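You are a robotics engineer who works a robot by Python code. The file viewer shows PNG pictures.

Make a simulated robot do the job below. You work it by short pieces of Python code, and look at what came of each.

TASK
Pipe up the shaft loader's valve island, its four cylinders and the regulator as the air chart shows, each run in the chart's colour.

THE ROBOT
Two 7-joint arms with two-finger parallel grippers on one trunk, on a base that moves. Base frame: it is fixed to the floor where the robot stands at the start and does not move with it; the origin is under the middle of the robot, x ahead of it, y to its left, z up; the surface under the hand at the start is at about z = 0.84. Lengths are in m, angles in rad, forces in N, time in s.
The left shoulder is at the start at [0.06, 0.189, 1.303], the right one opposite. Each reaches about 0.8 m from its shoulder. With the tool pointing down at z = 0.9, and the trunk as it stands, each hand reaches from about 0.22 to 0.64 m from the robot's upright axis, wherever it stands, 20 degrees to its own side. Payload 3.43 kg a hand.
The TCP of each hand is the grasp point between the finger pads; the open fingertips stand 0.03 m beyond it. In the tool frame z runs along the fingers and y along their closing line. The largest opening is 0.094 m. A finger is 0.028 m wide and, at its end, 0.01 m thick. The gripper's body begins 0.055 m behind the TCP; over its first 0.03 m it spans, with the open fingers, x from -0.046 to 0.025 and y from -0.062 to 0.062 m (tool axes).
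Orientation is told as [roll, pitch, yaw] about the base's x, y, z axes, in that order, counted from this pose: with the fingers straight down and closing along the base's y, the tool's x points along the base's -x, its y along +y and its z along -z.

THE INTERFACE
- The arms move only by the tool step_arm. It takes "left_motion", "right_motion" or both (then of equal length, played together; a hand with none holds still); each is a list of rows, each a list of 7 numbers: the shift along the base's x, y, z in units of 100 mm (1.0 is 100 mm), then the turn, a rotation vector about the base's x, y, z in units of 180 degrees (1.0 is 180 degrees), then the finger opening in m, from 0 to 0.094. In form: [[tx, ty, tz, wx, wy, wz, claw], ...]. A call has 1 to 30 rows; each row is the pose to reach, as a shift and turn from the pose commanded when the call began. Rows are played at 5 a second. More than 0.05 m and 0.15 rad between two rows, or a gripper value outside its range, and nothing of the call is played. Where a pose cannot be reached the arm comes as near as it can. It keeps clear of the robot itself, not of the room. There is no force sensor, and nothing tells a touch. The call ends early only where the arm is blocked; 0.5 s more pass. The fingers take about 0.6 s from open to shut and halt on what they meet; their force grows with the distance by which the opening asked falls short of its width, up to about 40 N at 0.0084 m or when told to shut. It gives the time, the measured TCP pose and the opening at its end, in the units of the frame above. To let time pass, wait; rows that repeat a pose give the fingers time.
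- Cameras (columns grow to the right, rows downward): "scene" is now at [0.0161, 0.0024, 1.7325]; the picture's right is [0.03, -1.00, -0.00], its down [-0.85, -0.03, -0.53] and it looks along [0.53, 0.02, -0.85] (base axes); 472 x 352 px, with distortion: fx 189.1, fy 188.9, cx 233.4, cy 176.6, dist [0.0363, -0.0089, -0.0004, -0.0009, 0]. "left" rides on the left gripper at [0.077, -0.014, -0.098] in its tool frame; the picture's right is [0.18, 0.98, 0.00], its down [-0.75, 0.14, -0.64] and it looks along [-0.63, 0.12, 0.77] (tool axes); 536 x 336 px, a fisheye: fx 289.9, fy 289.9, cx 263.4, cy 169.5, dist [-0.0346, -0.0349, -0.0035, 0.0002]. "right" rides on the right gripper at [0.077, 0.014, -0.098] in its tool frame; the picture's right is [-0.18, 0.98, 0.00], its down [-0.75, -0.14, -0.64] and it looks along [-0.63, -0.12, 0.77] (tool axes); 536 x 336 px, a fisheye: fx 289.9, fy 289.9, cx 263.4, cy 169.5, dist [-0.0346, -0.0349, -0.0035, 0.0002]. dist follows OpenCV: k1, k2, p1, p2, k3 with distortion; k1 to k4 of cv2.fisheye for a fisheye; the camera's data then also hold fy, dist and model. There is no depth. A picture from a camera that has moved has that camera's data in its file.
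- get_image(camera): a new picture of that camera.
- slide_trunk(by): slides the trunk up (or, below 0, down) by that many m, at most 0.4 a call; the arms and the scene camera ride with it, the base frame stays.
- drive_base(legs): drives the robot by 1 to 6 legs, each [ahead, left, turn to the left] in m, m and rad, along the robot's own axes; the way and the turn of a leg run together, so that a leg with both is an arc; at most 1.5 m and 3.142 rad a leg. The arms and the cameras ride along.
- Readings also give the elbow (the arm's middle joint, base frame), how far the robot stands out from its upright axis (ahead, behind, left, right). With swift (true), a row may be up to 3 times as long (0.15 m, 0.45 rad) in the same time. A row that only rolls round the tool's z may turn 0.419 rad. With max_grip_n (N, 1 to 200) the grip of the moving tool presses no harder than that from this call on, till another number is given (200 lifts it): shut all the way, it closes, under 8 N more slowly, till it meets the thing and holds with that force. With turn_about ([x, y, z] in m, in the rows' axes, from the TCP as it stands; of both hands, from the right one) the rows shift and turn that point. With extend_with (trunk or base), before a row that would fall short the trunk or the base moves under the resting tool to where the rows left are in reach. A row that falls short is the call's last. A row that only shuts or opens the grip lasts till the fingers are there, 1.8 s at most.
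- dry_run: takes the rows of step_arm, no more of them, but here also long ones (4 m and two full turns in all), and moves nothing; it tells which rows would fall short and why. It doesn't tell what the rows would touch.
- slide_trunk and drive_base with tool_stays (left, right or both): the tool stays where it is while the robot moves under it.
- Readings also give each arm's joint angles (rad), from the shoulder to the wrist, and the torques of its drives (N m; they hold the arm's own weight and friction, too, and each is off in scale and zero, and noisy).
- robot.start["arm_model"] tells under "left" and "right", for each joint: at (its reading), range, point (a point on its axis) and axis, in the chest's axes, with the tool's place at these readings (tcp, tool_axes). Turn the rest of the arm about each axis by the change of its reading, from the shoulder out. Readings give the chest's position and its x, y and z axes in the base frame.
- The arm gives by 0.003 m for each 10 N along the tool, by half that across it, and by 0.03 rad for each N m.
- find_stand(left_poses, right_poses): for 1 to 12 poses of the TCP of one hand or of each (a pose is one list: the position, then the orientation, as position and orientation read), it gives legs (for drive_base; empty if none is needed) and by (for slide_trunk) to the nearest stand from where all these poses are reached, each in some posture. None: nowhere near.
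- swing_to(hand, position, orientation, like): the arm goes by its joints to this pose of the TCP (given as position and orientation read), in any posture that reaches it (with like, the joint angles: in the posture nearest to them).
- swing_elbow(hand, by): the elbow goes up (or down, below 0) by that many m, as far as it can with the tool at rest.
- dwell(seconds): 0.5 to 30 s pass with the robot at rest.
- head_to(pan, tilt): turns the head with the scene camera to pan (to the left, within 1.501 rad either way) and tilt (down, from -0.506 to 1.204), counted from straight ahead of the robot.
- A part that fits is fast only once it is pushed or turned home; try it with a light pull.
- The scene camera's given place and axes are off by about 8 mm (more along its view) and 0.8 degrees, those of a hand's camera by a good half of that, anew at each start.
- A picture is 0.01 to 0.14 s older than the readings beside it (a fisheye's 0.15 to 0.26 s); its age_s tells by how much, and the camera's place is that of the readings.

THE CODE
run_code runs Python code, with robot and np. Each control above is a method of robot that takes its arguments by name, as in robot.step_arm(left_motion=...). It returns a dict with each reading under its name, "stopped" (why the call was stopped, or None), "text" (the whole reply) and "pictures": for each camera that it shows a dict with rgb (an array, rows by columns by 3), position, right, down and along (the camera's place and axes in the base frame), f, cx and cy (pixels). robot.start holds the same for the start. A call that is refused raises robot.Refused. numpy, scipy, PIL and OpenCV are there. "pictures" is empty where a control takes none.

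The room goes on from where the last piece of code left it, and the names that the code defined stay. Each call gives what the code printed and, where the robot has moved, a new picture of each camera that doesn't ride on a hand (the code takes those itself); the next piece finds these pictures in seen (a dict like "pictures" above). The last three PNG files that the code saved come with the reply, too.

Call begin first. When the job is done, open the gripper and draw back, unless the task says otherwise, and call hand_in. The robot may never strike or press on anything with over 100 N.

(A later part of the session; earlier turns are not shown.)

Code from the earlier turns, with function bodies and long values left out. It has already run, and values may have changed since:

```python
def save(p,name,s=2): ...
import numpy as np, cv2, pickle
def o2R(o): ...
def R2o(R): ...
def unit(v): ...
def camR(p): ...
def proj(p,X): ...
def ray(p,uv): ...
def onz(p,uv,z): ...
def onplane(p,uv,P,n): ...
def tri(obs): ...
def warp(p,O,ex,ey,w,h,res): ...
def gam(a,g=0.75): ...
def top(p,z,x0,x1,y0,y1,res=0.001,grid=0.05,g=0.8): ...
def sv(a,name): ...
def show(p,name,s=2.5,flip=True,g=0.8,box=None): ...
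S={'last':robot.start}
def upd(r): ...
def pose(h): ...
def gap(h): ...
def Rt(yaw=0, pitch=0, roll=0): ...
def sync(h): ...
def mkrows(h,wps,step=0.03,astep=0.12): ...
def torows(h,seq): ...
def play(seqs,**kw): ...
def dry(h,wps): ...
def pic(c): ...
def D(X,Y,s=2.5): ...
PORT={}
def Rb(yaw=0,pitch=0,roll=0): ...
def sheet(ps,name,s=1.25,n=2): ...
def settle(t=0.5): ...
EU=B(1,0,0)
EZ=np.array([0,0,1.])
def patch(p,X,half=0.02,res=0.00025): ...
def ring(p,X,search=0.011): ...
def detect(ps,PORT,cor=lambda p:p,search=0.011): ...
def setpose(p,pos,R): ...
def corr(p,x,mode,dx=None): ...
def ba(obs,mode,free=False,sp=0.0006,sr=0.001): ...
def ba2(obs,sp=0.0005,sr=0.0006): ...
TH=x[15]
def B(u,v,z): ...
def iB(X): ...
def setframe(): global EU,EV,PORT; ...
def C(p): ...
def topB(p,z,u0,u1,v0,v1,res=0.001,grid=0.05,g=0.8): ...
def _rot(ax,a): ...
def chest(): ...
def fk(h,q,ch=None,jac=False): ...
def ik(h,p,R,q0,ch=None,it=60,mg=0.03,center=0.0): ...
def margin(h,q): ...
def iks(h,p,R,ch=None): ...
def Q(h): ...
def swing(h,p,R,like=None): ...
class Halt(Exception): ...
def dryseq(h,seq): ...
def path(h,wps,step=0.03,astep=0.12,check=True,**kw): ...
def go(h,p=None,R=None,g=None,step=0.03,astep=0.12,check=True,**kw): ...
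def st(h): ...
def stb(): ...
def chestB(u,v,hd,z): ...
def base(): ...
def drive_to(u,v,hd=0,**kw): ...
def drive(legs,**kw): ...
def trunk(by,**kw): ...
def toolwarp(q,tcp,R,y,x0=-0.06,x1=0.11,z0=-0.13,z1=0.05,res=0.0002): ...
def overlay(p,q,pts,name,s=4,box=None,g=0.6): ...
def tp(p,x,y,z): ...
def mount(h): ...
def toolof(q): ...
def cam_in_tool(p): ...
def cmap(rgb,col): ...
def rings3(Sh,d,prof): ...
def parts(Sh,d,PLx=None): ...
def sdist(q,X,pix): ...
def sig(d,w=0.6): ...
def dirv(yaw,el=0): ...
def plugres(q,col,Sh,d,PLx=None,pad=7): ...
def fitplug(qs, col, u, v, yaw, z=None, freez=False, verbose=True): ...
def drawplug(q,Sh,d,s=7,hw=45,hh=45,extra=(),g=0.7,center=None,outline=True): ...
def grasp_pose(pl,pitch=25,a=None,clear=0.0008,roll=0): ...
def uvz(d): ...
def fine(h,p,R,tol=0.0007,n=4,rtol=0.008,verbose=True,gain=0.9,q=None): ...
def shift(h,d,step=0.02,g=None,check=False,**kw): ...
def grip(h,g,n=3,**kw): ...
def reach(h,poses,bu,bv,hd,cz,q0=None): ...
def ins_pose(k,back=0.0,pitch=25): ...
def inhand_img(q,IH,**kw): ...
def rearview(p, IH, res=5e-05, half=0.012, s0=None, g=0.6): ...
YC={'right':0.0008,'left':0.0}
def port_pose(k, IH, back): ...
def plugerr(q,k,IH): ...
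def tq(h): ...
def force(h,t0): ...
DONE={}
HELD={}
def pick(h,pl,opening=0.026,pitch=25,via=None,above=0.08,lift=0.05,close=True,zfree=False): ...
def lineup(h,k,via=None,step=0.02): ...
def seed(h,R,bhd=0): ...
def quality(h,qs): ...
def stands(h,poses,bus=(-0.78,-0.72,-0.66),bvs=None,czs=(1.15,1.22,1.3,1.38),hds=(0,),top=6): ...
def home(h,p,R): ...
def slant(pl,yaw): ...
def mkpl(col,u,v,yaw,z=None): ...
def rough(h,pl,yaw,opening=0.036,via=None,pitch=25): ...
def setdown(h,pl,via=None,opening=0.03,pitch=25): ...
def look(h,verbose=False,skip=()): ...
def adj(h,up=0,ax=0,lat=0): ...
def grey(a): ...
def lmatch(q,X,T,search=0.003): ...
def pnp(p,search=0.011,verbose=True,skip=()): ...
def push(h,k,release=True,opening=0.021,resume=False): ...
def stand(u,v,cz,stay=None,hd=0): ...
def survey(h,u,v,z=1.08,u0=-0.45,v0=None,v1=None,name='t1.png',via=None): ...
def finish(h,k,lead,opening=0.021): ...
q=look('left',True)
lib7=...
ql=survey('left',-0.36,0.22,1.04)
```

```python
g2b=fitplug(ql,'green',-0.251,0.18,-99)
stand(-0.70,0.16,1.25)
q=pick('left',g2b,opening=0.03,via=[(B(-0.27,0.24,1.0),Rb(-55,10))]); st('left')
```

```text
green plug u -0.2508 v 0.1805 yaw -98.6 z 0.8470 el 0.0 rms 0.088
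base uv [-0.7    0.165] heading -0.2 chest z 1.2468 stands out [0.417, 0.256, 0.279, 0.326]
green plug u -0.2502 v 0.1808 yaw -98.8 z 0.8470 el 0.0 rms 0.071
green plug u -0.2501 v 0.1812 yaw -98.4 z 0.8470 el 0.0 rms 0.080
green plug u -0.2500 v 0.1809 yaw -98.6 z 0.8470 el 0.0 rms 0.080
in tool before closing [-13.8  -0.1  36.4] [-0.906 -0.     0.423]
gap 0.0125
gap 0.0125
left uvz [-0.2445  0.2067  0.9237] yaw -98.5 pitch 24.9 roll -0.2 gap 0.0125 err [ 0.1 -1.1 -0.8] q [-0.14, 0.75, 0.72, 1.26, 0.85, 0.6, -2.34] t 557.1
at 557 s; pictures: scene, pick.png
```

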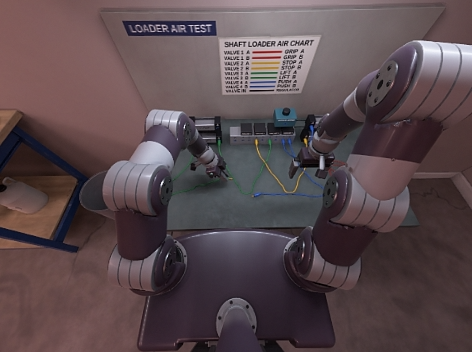

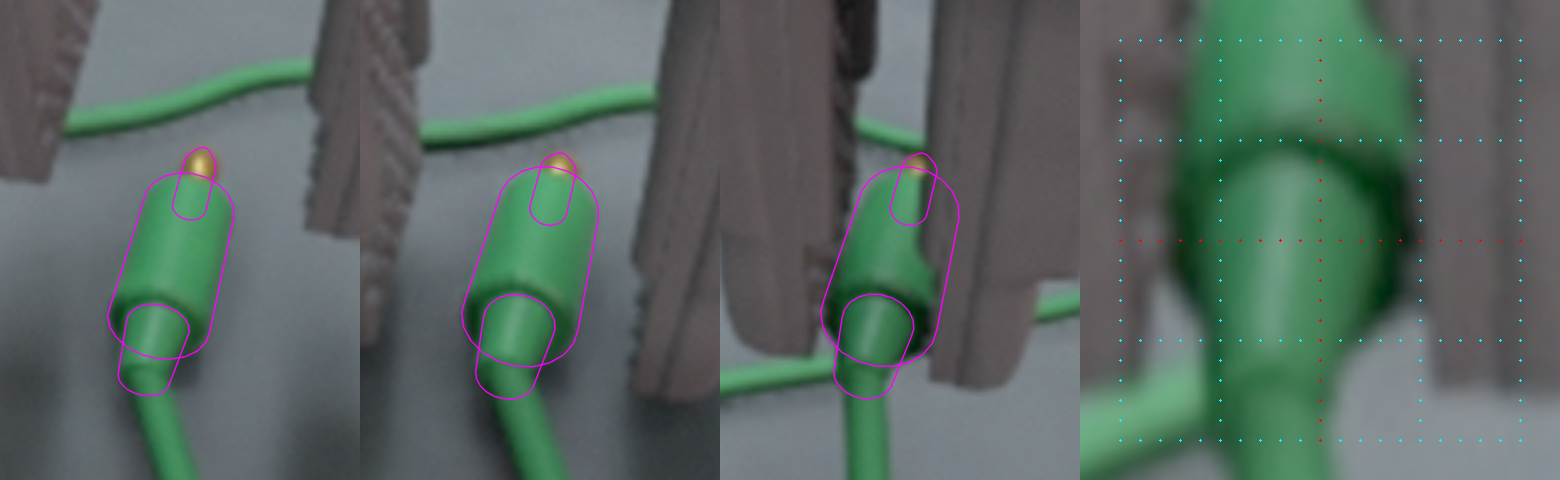

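```python
path('left',[(B(-0.22,0.15,0.98),Rb(-55,12)),(B(-0.18,0.03,0.98),Rb(0,12))],step=0.02,astep=0.1)
stand(-0.69,-0.17,1.18,'left'); st('left')
q=lineup('left','3B',via=[(B(-0.12,-0.07,0.96),Rb(0,18))])
q=push('left','3B'); show(q,'l.png')
```

```text
base uv [-0.69  -0.175] heading -0.1 chest z 1.2475 stands out [0.543, 0.257, 0.264, 0.325]
left uvz [-0.1816  0.0282  0.9801] yaw 0.1 pitch 11.9 roll 0.0 gap 0.0125 err [0. 0. 0.] q [0.04, 0.59, 0.28, 1.71, 0.02, 0.36, -0.05] t 570.0
left uvz [-0.0465 -0.0745  0.9064] yaw 0.1 pitch 25.2 roll -0.4 gap 0.0125 err [ 0.3  1.1 -0.9] q [-0.18, 1.06, 0.2, 1.17, -0.25, 0.28, 0.4] t 575.3
lined up 3B [-3.8  0.1 -0.1] rings 12
  cmd -14.8 shoulder [-14.8  -0.7   0.6] F [-0.5  0.1  0.6] gap 0.0125 marks 11
  cmd -11.8 shoulder [-11.5   0.2   0.9] F [ 0.5 -1.2  1. ] gap 0.0125 marks 12
  cmd -7.8 shoulder [-9.7  0.2  0.9] F [ 5.  -1.1 -1. ] gap 0.0125 marks 12
  cmd -3.8 shoulder [-6.2  0.2  0.7] F [ 6.7  0.2 -2. ] gap 0.0125 marks 11
  cmd -0.8 shoulder [-4.8  0.1  0.2] F [11.2  0.6 -3. ] gap 0.0125 marks 11
  cmd 2.2 shoulder [-0.6  0.   0.3] F [ 9.6  0.6 -0.8] gap 0.0125 marks 10
  cmd 4.7 shoulder [-0.6  0.   0.3] F [13.7 -1.2 -1.7] gap 0.0125 marks 10
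  cmd -2.6 shoulder [-0.6 -0.   0.2] F [-4.1 -1.   2.2] gap 0.0125 marks 10
  light pull: moved -0.1 mm
at 588 s; pictures: scene, push.png, l.png
```

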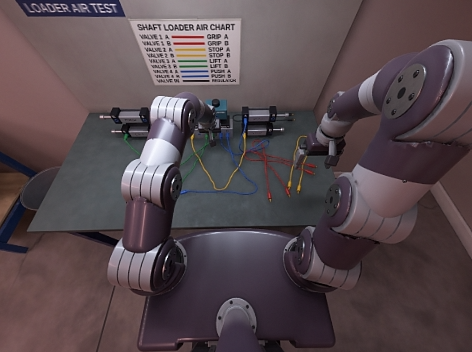

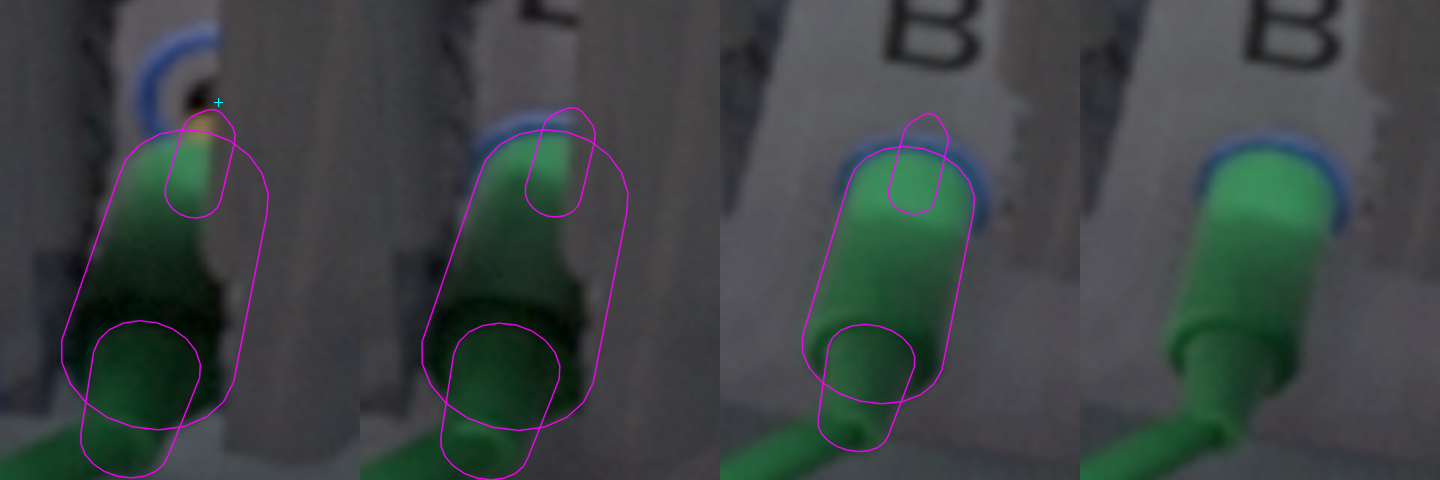

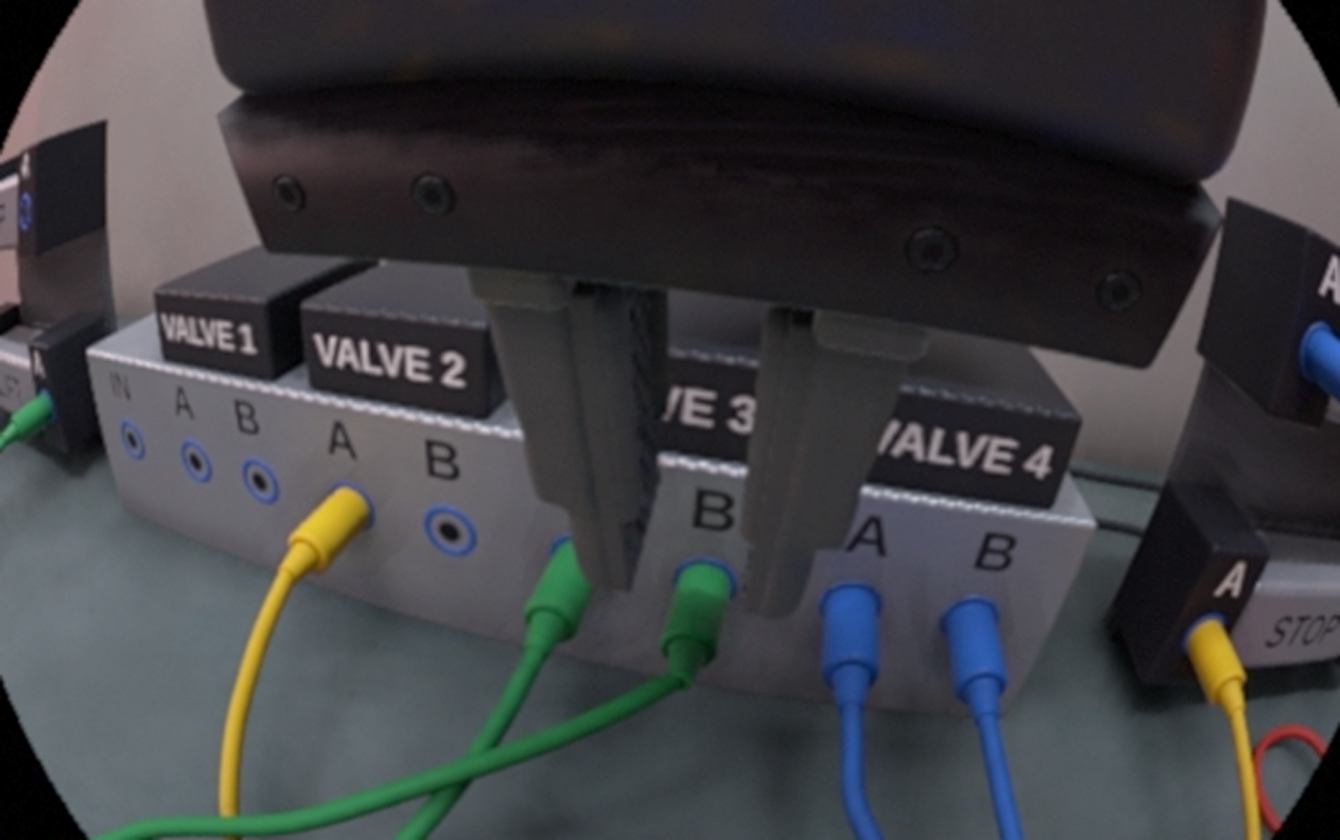

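```python
ql=survey('left',-0.33,0.05,1.10,name='t2.png')
stand(-0.69,-0.17,1.27)
q=survey('right',-0.30,-0.40,1.04,v0=-0.68,v1=-0.1); show(q,'r.png')
sv(topB(q,0.845,-0.42,0.03,-0.66,-0.12,0.0004),'t1.png')
```

```text
at 596 s; pictures: scene, t2.png, r.png, t1.png
```

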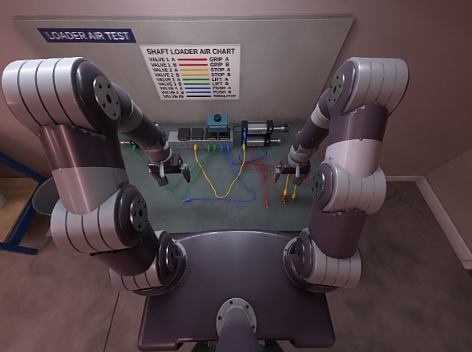

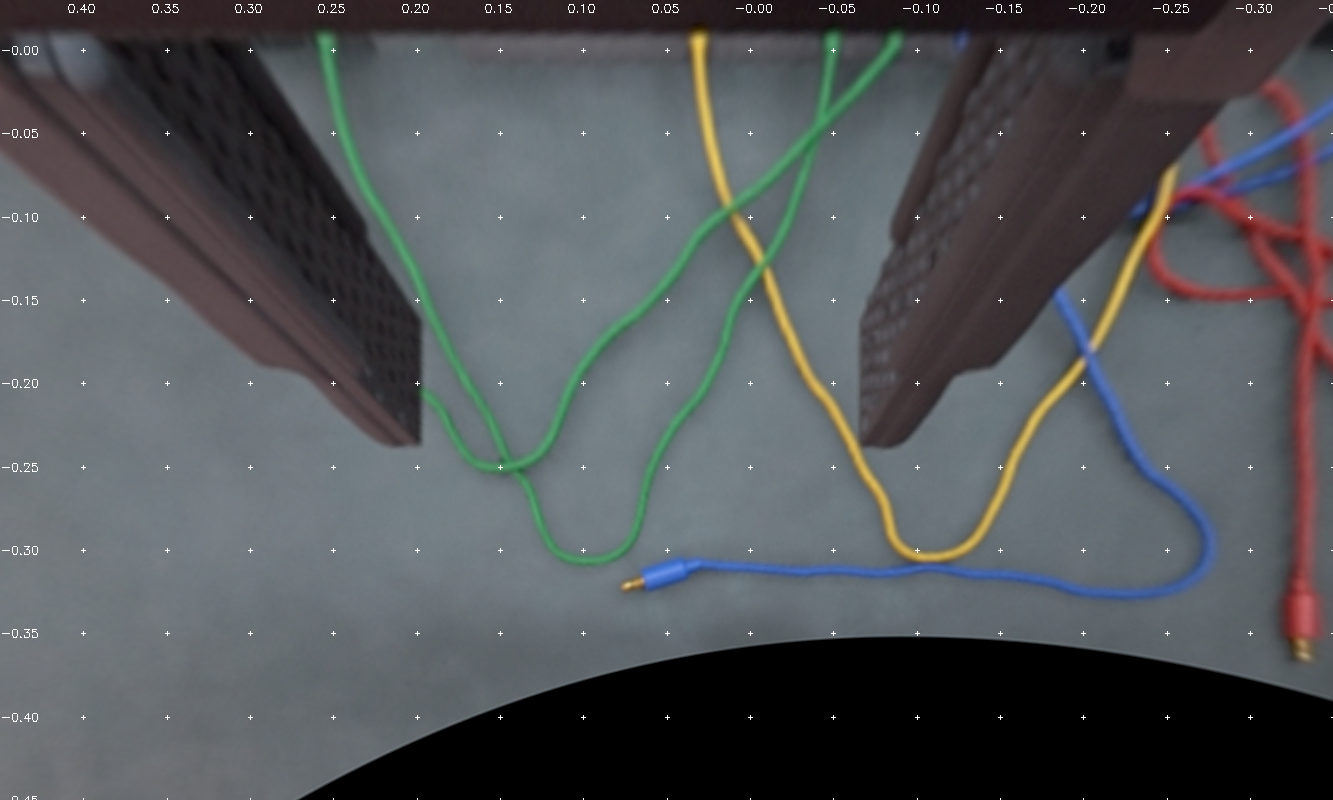

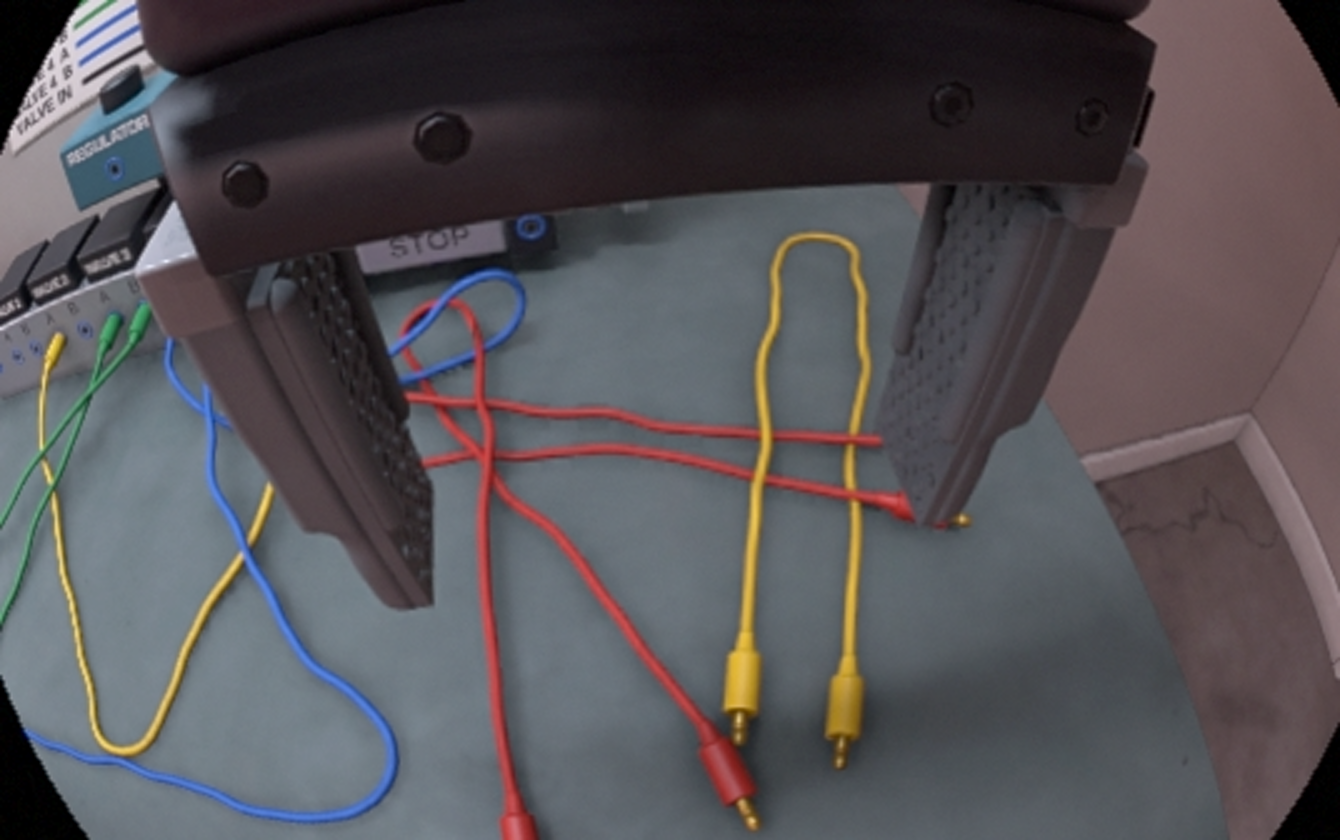

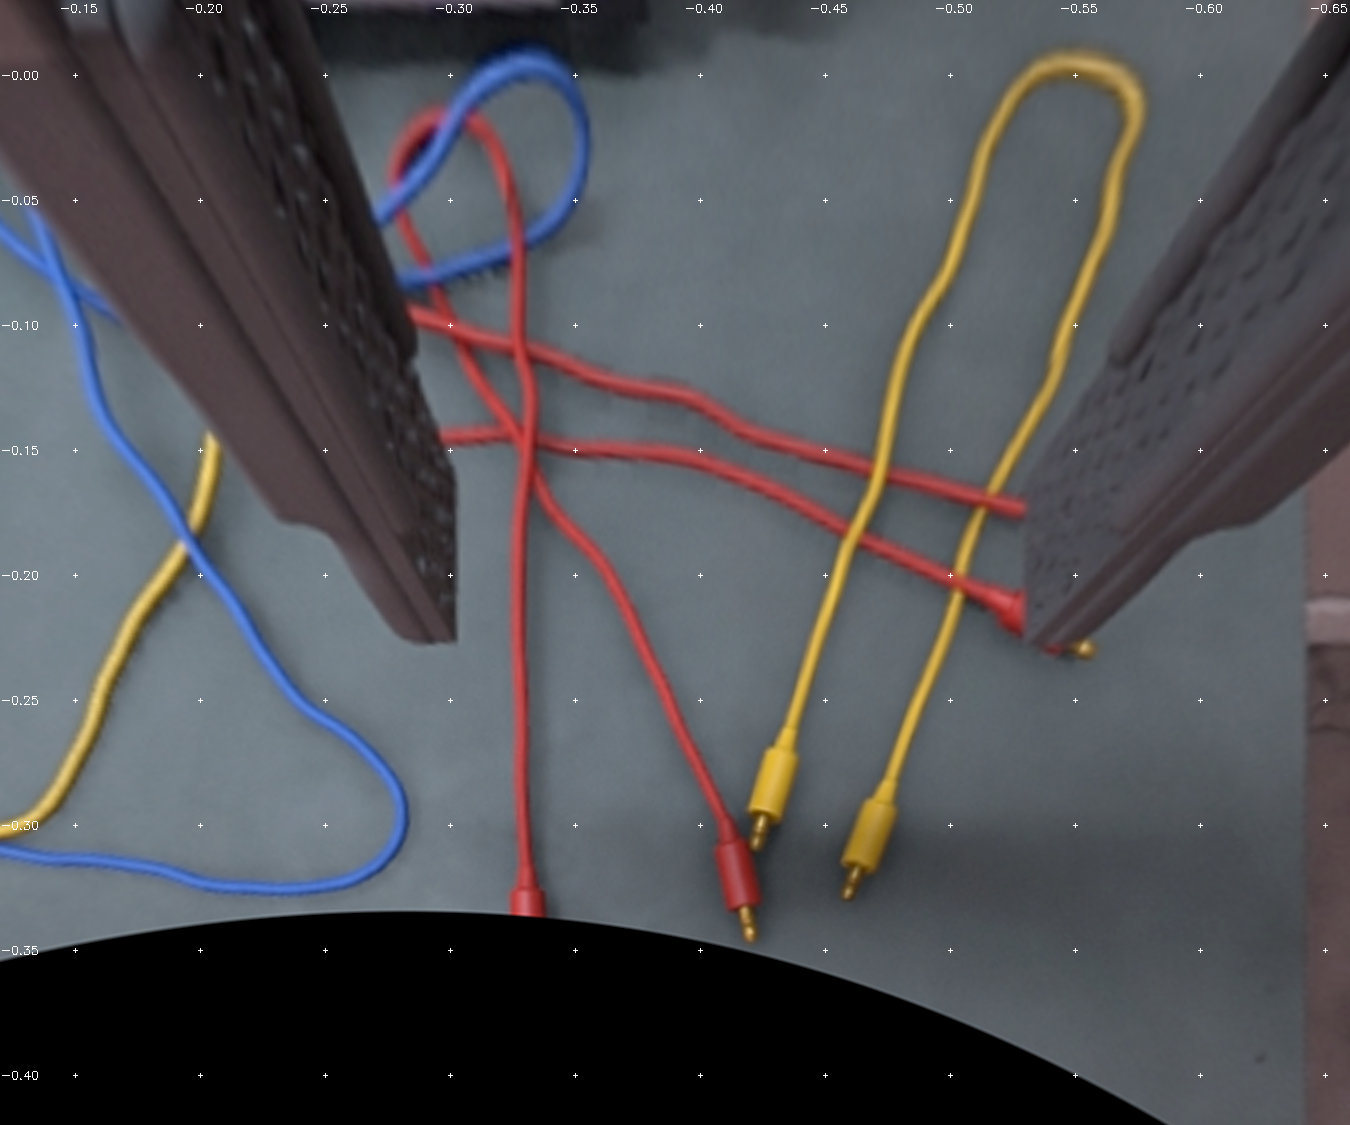

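```python
q=survey('right',-0.37,-0.40,1.05,v0=-0.68,v1=-0.1)
r1a=fitplug(q,'red',-0.351,-0.332,180); r1b=fitplug(q,'red',-0.333,-0.417,-168)
sv(np.hstack([drawplug(q,p_['Sh'],p_['d'],s=6,hw=40,hh=40) for p_ in(r1a,r1b)]),'p.png')
def seed(h,R,bhd=0,wrap=None):
    yaw=np.degrees(R2o(R)[2]-TH)-bhd; yaw=(yaw+180)%360-180
    w=S.get('wrap',0)
    if w<0 and yaw>90: yaw-=360
    if w>0 and yaw<-90: yaw+=360
    s=np.radians(yaw)
    return np.array([0,0.8,0.3,1.3,-0.6*np.sin(s)*(1 if h=='left' else -1),0.6,np.clip(s,-2.7,2.7)*(1 if h=='left' else -1)])
gp=grasp_pose(r1a)
for h,w in (('left',-1),('right',1),('right',-1),('left',1)):
    S['wrap']=w; print(h,w)
    o=stands(h,[gp,(gp[0]+EZ*0.08,gp[1])],bvs=(-0.45,-0.35,-0.27,-0.15,0.0,0.1),bus=(-0.66,-0.73),czs=(1.27,1.34,1.40),top=4)
S['wrap']=0
```

```text
red plug u -0.3546 v -0.3323 yaw 181.9 z 0.8470 el -0.0 rms 0.113
red plug u -0.3355 v -0.4181 yaw -167.9 z 0.8470 el -0.0 rms 0.252
left -1
m 0.17 u -0.66 v -0.27 hd 0 cz 1.34 [[-0.6, 1.44, 0.31, 1.02, 0.37, 0.76, -2.83], [-0.6, 1.16, 0.36, 1.25, 0.37, 0.77, -2.82]]
m 0.16 u -0.66 v -0.27 hd 0 cz 1.40 [[-0.6, 1.74, 0.12, 0.87, 0.36, 0.8, -2.81], [-0.6, 1.36, 0.35, 1.07, 0.37, 0.76, -2.83]]
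m 0.15 u -0.66 v -0.27 hd 0 cz 1.27 [[-0.6, 1.19, 0.36, 1.22, 0.37, 0.77, -2.83], [-0.6, 1.02, 0.22, 1.48, 0.35, 0.81, -2.8]]
m 0.08 u -0.66 v -0.35 hd 0 cz 1.27 [[-0.43, 0.9, 0.87, 1.02, 0.28, 0.76, -2.92], [-0.43, 0.74, 0.65, 1.38, 0.28, 0.77, -2.91]]
right 1
m 0.10 u -0.66 v -0.35 hd 0 cz 1.27 [[-0.53, 1.04, 0.62, 1.13, 0.3, 0.76, -2.9], [-0.53, 0.89, 0.42, 1.46, 0.29, 0.79, -2.89]]
m 0.10 u -0.66 v -0.35 hd 0 cz 1.34 [[-0.53, 1.29, 0.6, 0.9, 0.3, 0.76, -2.9], [-0.53, 1.01, 0.61, 1.16, 0.29, 0.77, -2.9]]
m 0.10 u -0.66 v -0.35 hd 0 cz 1.40 [[-0.53, 1.6, 0.39, 0.8, 0.29, 0.77, -2.9], [-0.53, 1.21, 0.63, 0.96, 0.3, 0.76, -2.9]]
m 0.07 u -0.66 v -0.45 hd 0 cz 1.34 [[-0.71, 1.68, -0.04, 1.0, 0.35, 0.89, -2.74], [-0.71, 1.38, 0.02, 1.25, 0.36, 0.87, -2.75]]
right -1
m 0.16 u -0.66 v 0.10 hd 0 cz 1.34 [[0.59, 1.41, 0.36, 1.01, -0.37, 0.76, 2.84], [0.59, 1.13, 0.4, 1.25, -0.36, 0.76, 2.84]]
m 0.16 u -0.66 v 0.10 hd 0 cz 1.40 [[0.59, 1.71, 0.17, 0.87, -0.35, 0.79, 2.82], [0.59, 1.33, 0.39, 1.07, -0.37, 0.75, 2.84]]
m 0.16 u -0.66 v 0.10 hd 0 cz 1.27 [[0.59, 1.16, 0.4, 1.21, -0.36, 0.76, 2.84], [0.59, 0.99, 0.26, 1.49, -0.35, 0.8, 2.82]]
m 0.06 u -0.66 v 0.00 hd 0 cz 1.27 [[0.37, 0.82, 1.05, 0.91, -0.24, 0.79, 2.94], [0.37, 0.64, 0.84, 1.29, -0.23, 0.79, 2.94]]
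left 1
at 597 s; pictures: scene, t1.png, p.png
```

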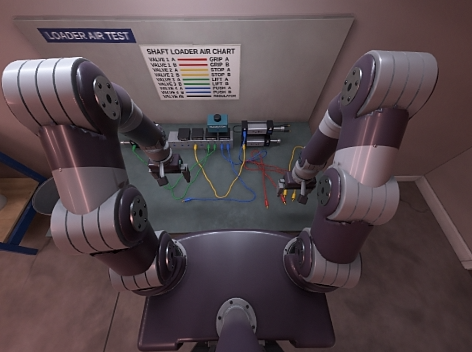

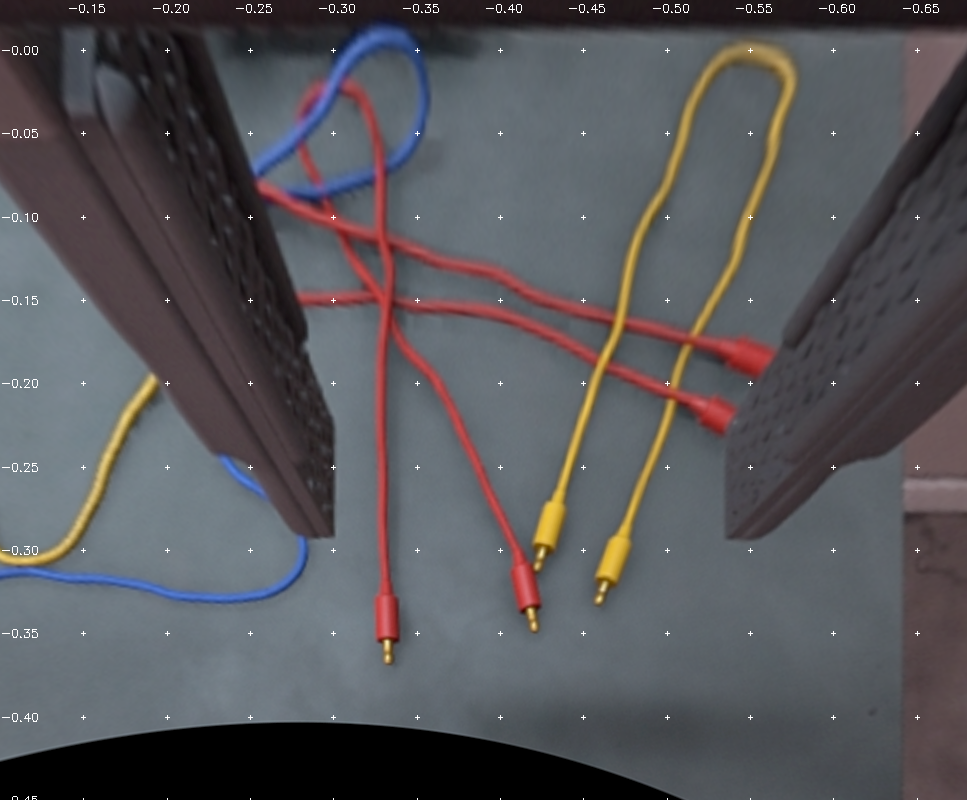

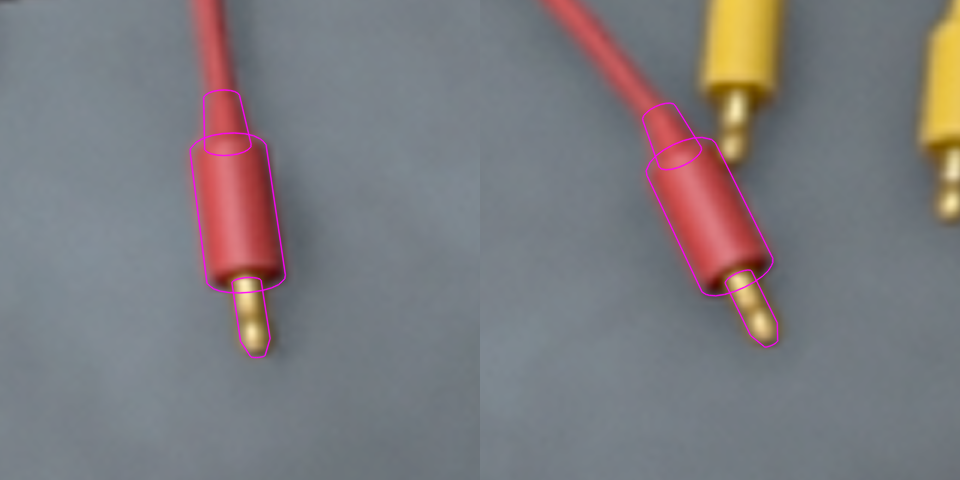

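```python
stand(-0.66,0.09,1.32)
r1a['yaw']=r1a['yaw']-360; gp=grasp_pose(r1a); S['wrap']=-1
go('right',B(-0.32,-0.30,1.05),Rb(-60,0))
home('right',gp[0]+EZ*0.11,gp[1])
q=pick('right',r1a,opening=0.03); st('right')
```

```text
base uv [-0.66  0.09] heading 0.4 chest z 1.3069 stands out [0.409, 0.259, 0.286, 0.285]
right uvz [-0.3278 -0.3315  0.9842] yaw 181.8 pitch 25.1 roll 0.0 gap 0.0934 err [-0.7  0.1  0.3] q [0.57, 0.99, 0.25, 1.53, -0.35, 0.77, 2.84] t 606.4
red plug u -0.3516 v -0.3351 yaw -178.6 z 0.8470 el 0.0 rms 0.097
red plug u -0.3516 v -0.3345 yaw -178.4 z 0.8470 el 0.0 rms 0.116
red plug u -0.3511 v -0.3346 yaw -178.4 z 0.8470 el 0.0 rms 0.125
in tool before closing [-12.6  -0.4  36. ] [-0.904  0.002  0.427]
gap 0.0124
gap 0.0124
right uvz [-0.3253 -0.3331  0.9241] yaw 181.5 pitch 24.9 roll 0.1 gap 0.0124 err [-0.3  0.9 -0.1] q [0.58, 1.15, 0.28, 1.38, -0.36, 0.72, 2.87] t 613.9
at 614 s; pictures: scene, pick.png
```

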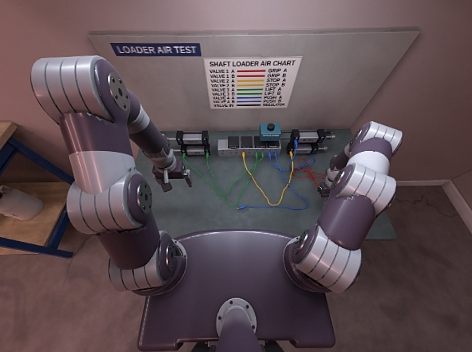

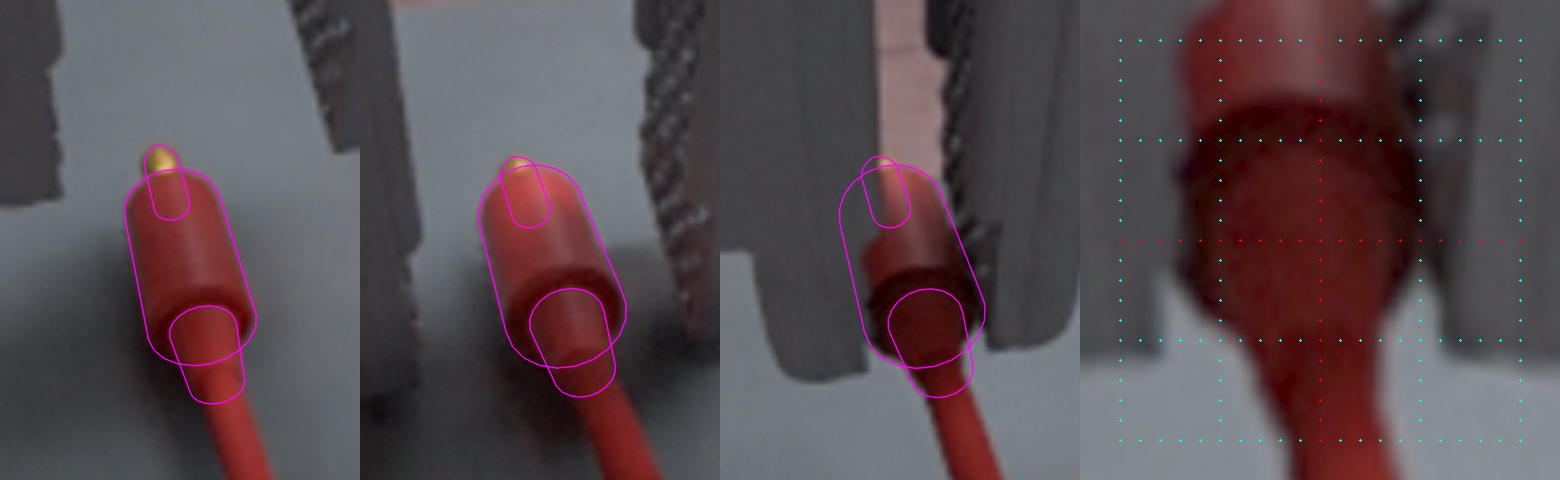

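```python
S['wrap']=0
path('right',[(B(-0.28,-0.32,1.02),Rb(-150,20)),(B(-0.24,-0.31,1.08),Rb(-90,20)),(B(-0.22,-0.31,1.09),Rb(-30,25))],step=0.02,astep=0.1); st('right')
go('left',B(-0.22,0.06,1.02),Rb(-72,33)); settle(); ql=look('left'); show(ql,'l.png'); st('left')
```

```text
right uvz [-0.2192 -0.3087  1.0901] yaw -29.9 pitch 25.0 roll -0.2 gap 0.0124 err [1.1 1.  0.1] q [0.5, 0.3, 0.74, 1.67, -1.67, 0.01, 1.69] t 620.0
left uvz [-0.2193  0.0585  1.0222] yaw -72.1 pitch 33.1 roll 0.3 gap 0.0938 err [ 0.2 -1.7  2.2] q [-0.32, 0.27, 1.38, 0.97, 1.27, 0.48, -2.09] t 624.0
at 624 s; pictures: scene, l.png
```

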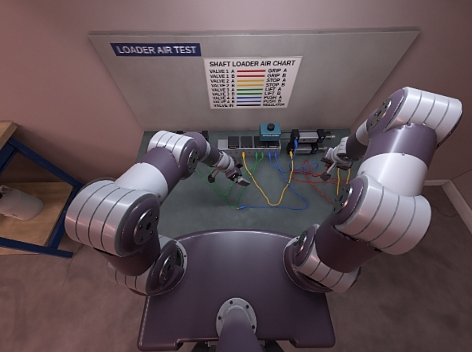

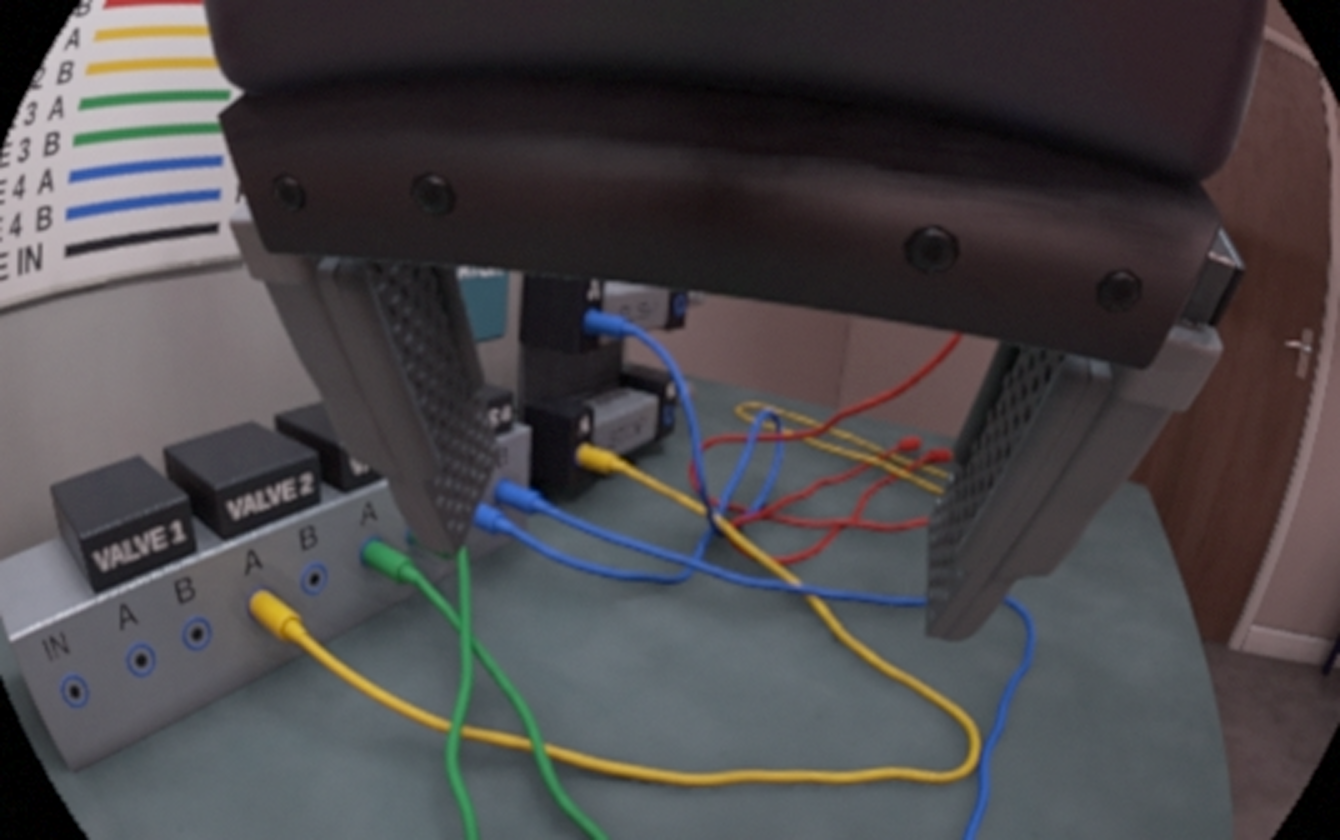

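```python
def crop(p,s=2.2,box=(120,85,300,200),g=0.75):
    a=gam(p['rgb'],g)[::-1,::-1][box[1]:box[3],box[0]:box[2]]; return cv2.resize(a,None,fx=s,fy=s,interpolation=cv2.INTER_CUBIC)
ims=[]
for z,pit in ((1.17,45),(1.25,60),(1.33,70)):
    go('right',B(-0.20,-0.31,z),Rb(-25,pit),step=0.012,astep=0.06); settle(); st('right'); ims.append(crop(pic('left'),3,(200,100,420,260)))
ims.append(cv2.resize(inhand_img(look('right'),HELD['right'],s=4,hw=82,hh=60),(660,480)))
sv(np.vstack([np.hstack(ims[:2]),np.hstack(ims[2:])]),'p.png')
```

```text
right uvz [-0.1992 -0.3102  1.1683] yaw -25.2 pitch 44.9 roll 0.2 gap 0.0124 err [ 0.7 -0.4 -1.7] q [0.51, -0.03, 0.92, 1.73, -0.2, -0.27, 0.14] t 628.0
right uvz [-0.1998 -0.3093  1.2504] yaw -25.4 pitch 59.7 roll 0.2 gap 0.0124 err [0.4 0.6 0.4] q [0.52, -0.19, 0.92, 1.86, -0.14, -0.49, 0.09] t 630.4
right uvz [-0.1986 -0.3094  1.3296] yaw -25.3 pitch 69.9 roll 0.1 gap 0.0124 err [ 1.5  0.1 -0.4] q [0.52, -0.28, 0.85, 1.94, -0.13, -0.6, 0.09] t 633.2
at 633 s; pictures: scene, p.png
```

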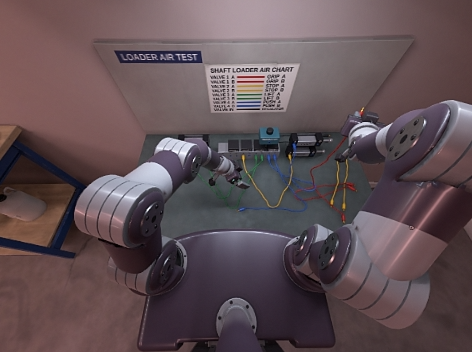

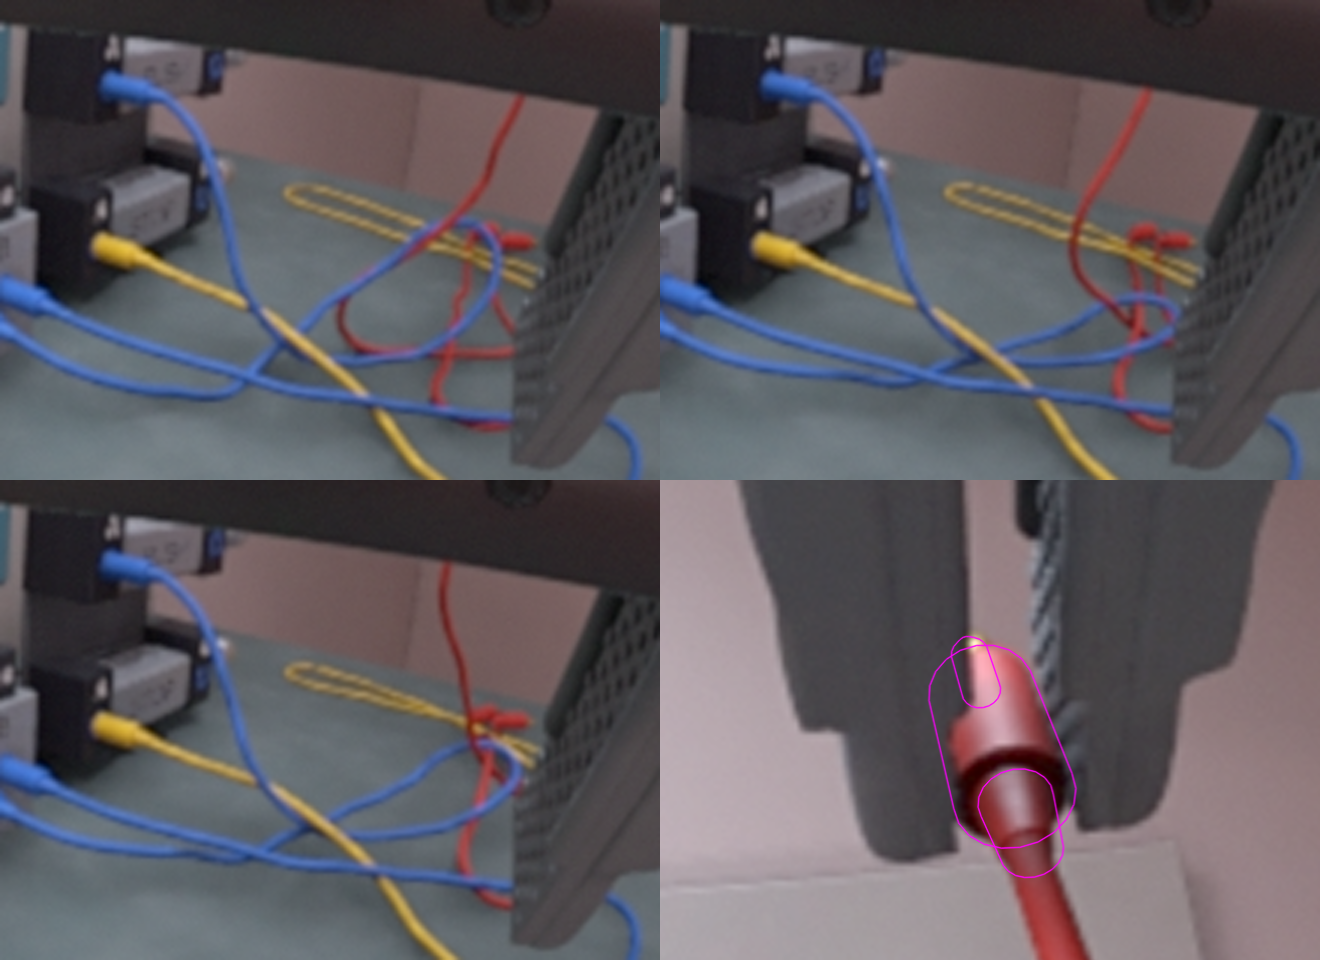

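```python
go('left',B(-0.27,0.06,1.02),Rb(-88,36)); settle()
ims=[]
for z,pit in ((1.41,70),(1.49,70),(1.56,70),(1.63,70)):
    go('right',B(-0.22,-0.33,z),Rb(-25,pit),step=0.012,astep=0.06); settle(); st('right'); ims.append(crop(pic('left'),3,(180,100,400,260)))
sv(np.vstack([np.hstack(ims[:2]),np.hstack(ims[2:])]),'p.png')
p=pic('scene'); show(p,'s.png',5,False,box=(220,60,440,260))
```

```text
right uvz [-0.219 -0.33   1.411] yaw -25.5 pitch 69.8 roll 0.3 gap 0.0124 err [ 1.  -0.3  1. ] q [0.63, -0.33, 0.63, 2.0, -0.46, -0.41, 0.36] t 637.4
right uvz [-0.2199 -0.3301  1.4915] yaw -25.5 pitch 70.0 roll 0.3 gap 0.0124 err [ 0.1 -0.1  1.5] q [0.63, -0.23, 0.22, 2.06, -0.96, -0.22, 0.88] t 639.9
right uvz [-0.2197 -0.3313  1.5595] yaw -25.4 pitch 70.0 roll 0.3 gap 0.0124 err [-0.1 -1.3 -0.5] q [0.63, -0.06, -0.21, 2.09, -2.11, -0.21, 2.06] t 642.7
right uvz [-0.2184 -0.331   1.6297] yaw -25.4 pitch 69.8 roll 0.3 gap 0.0124 err [ 1.3 -1.4 -0.3] q [0.63, -0.02, -0.27, 1.85, -2.68, -0.41, 2.65] t 646.1
at 648 s; pictures: scene, p.png, s.png
```

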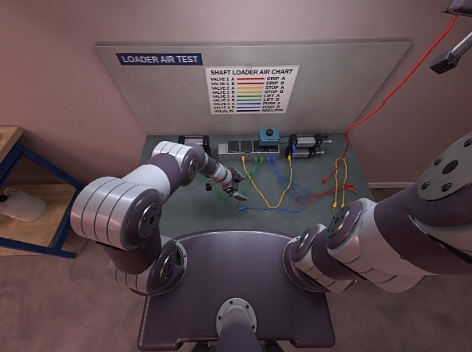

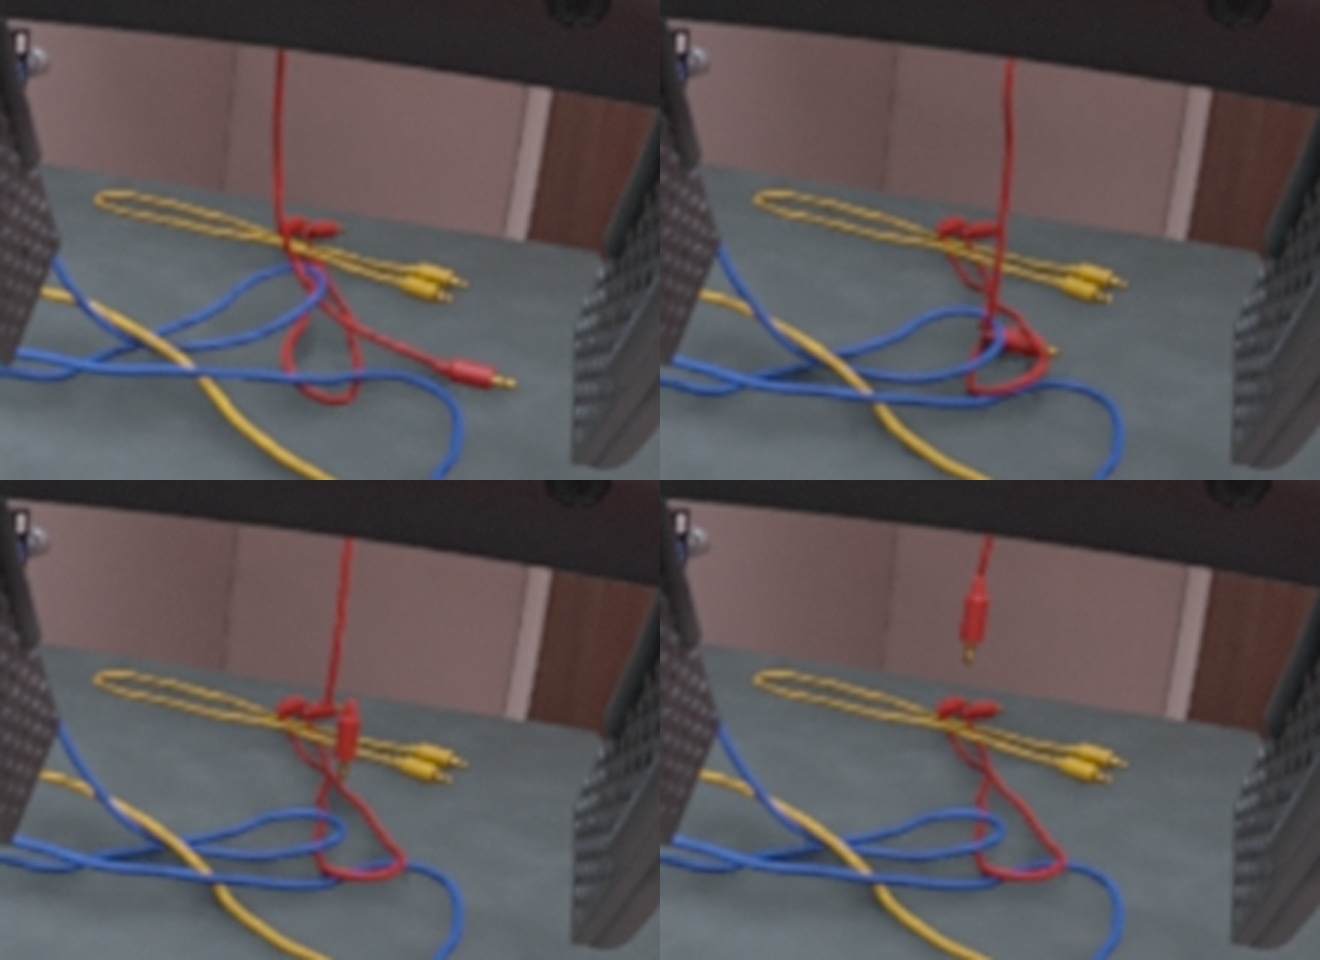

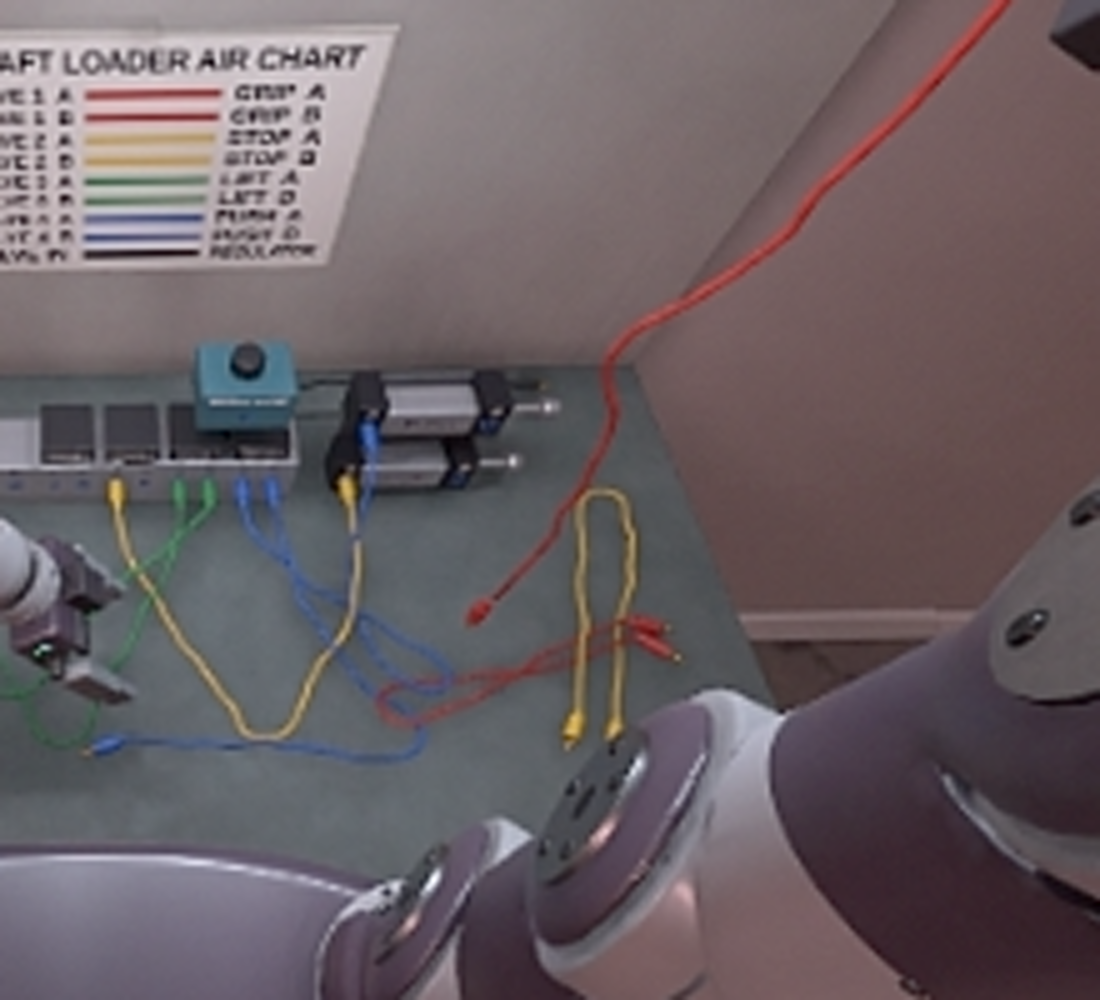

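```python
path('left',[(B(-0.30,0.25,1.08),Rb(-45,10)),(B(-0.36,0.42,1.10),Rb(20,0))]); st('left')
go('right',B(-0.20,-0.10,1.66),Rb(10,70),step=0.012,astep=0.04); st('right')
drive_to(-0.75,0.09,0); drive_to(-0.75,0.60,0); settle(2); st('right')
p=pic('scene'); show(p,'s.png',3,False)
```

```text
left uvz [-0.3583  0.4197  1.1007] yaw 19.9 pitch 0.1 roll 0.1 gap 0.0938 err [ 1.6 -0.8  0.7] q [0.52, 0.78, -0.25, 2.53, -0.01, 0.08, -0.16] t 657.0
right uvz [-0.2014 -0.0969  1.6599] yaw 9.2 pitch 69.8 roll 0.6 gap 0.0124 err [-0.4  3.4 -0.1] q [0.16, -0.09, -0.35, 1.87, -2.57, -0.59, 2.53] t 661.8
base uv [-0.752  0.088] heading -0.2 chest z 1.3434 stands out [0.492, 0.26, 0.392, 0.276]
base uv [-0.743  0.595] heading -0.7 chest z 1.3437 stands out [0.495, 0.259, 0.393, 0.274]
right uvz [-0.284   0.4009  1.6607] yaw 8.4 pitch 69.8 roll 0.6 gap 0.0124 err [-0.5 -1.6 -0.8] q [0.16, -0.09, -0.35, 1.87, -2.57, -0.59, 2.54] t 669.9
at 671 s; pictures: scene, s.png
```

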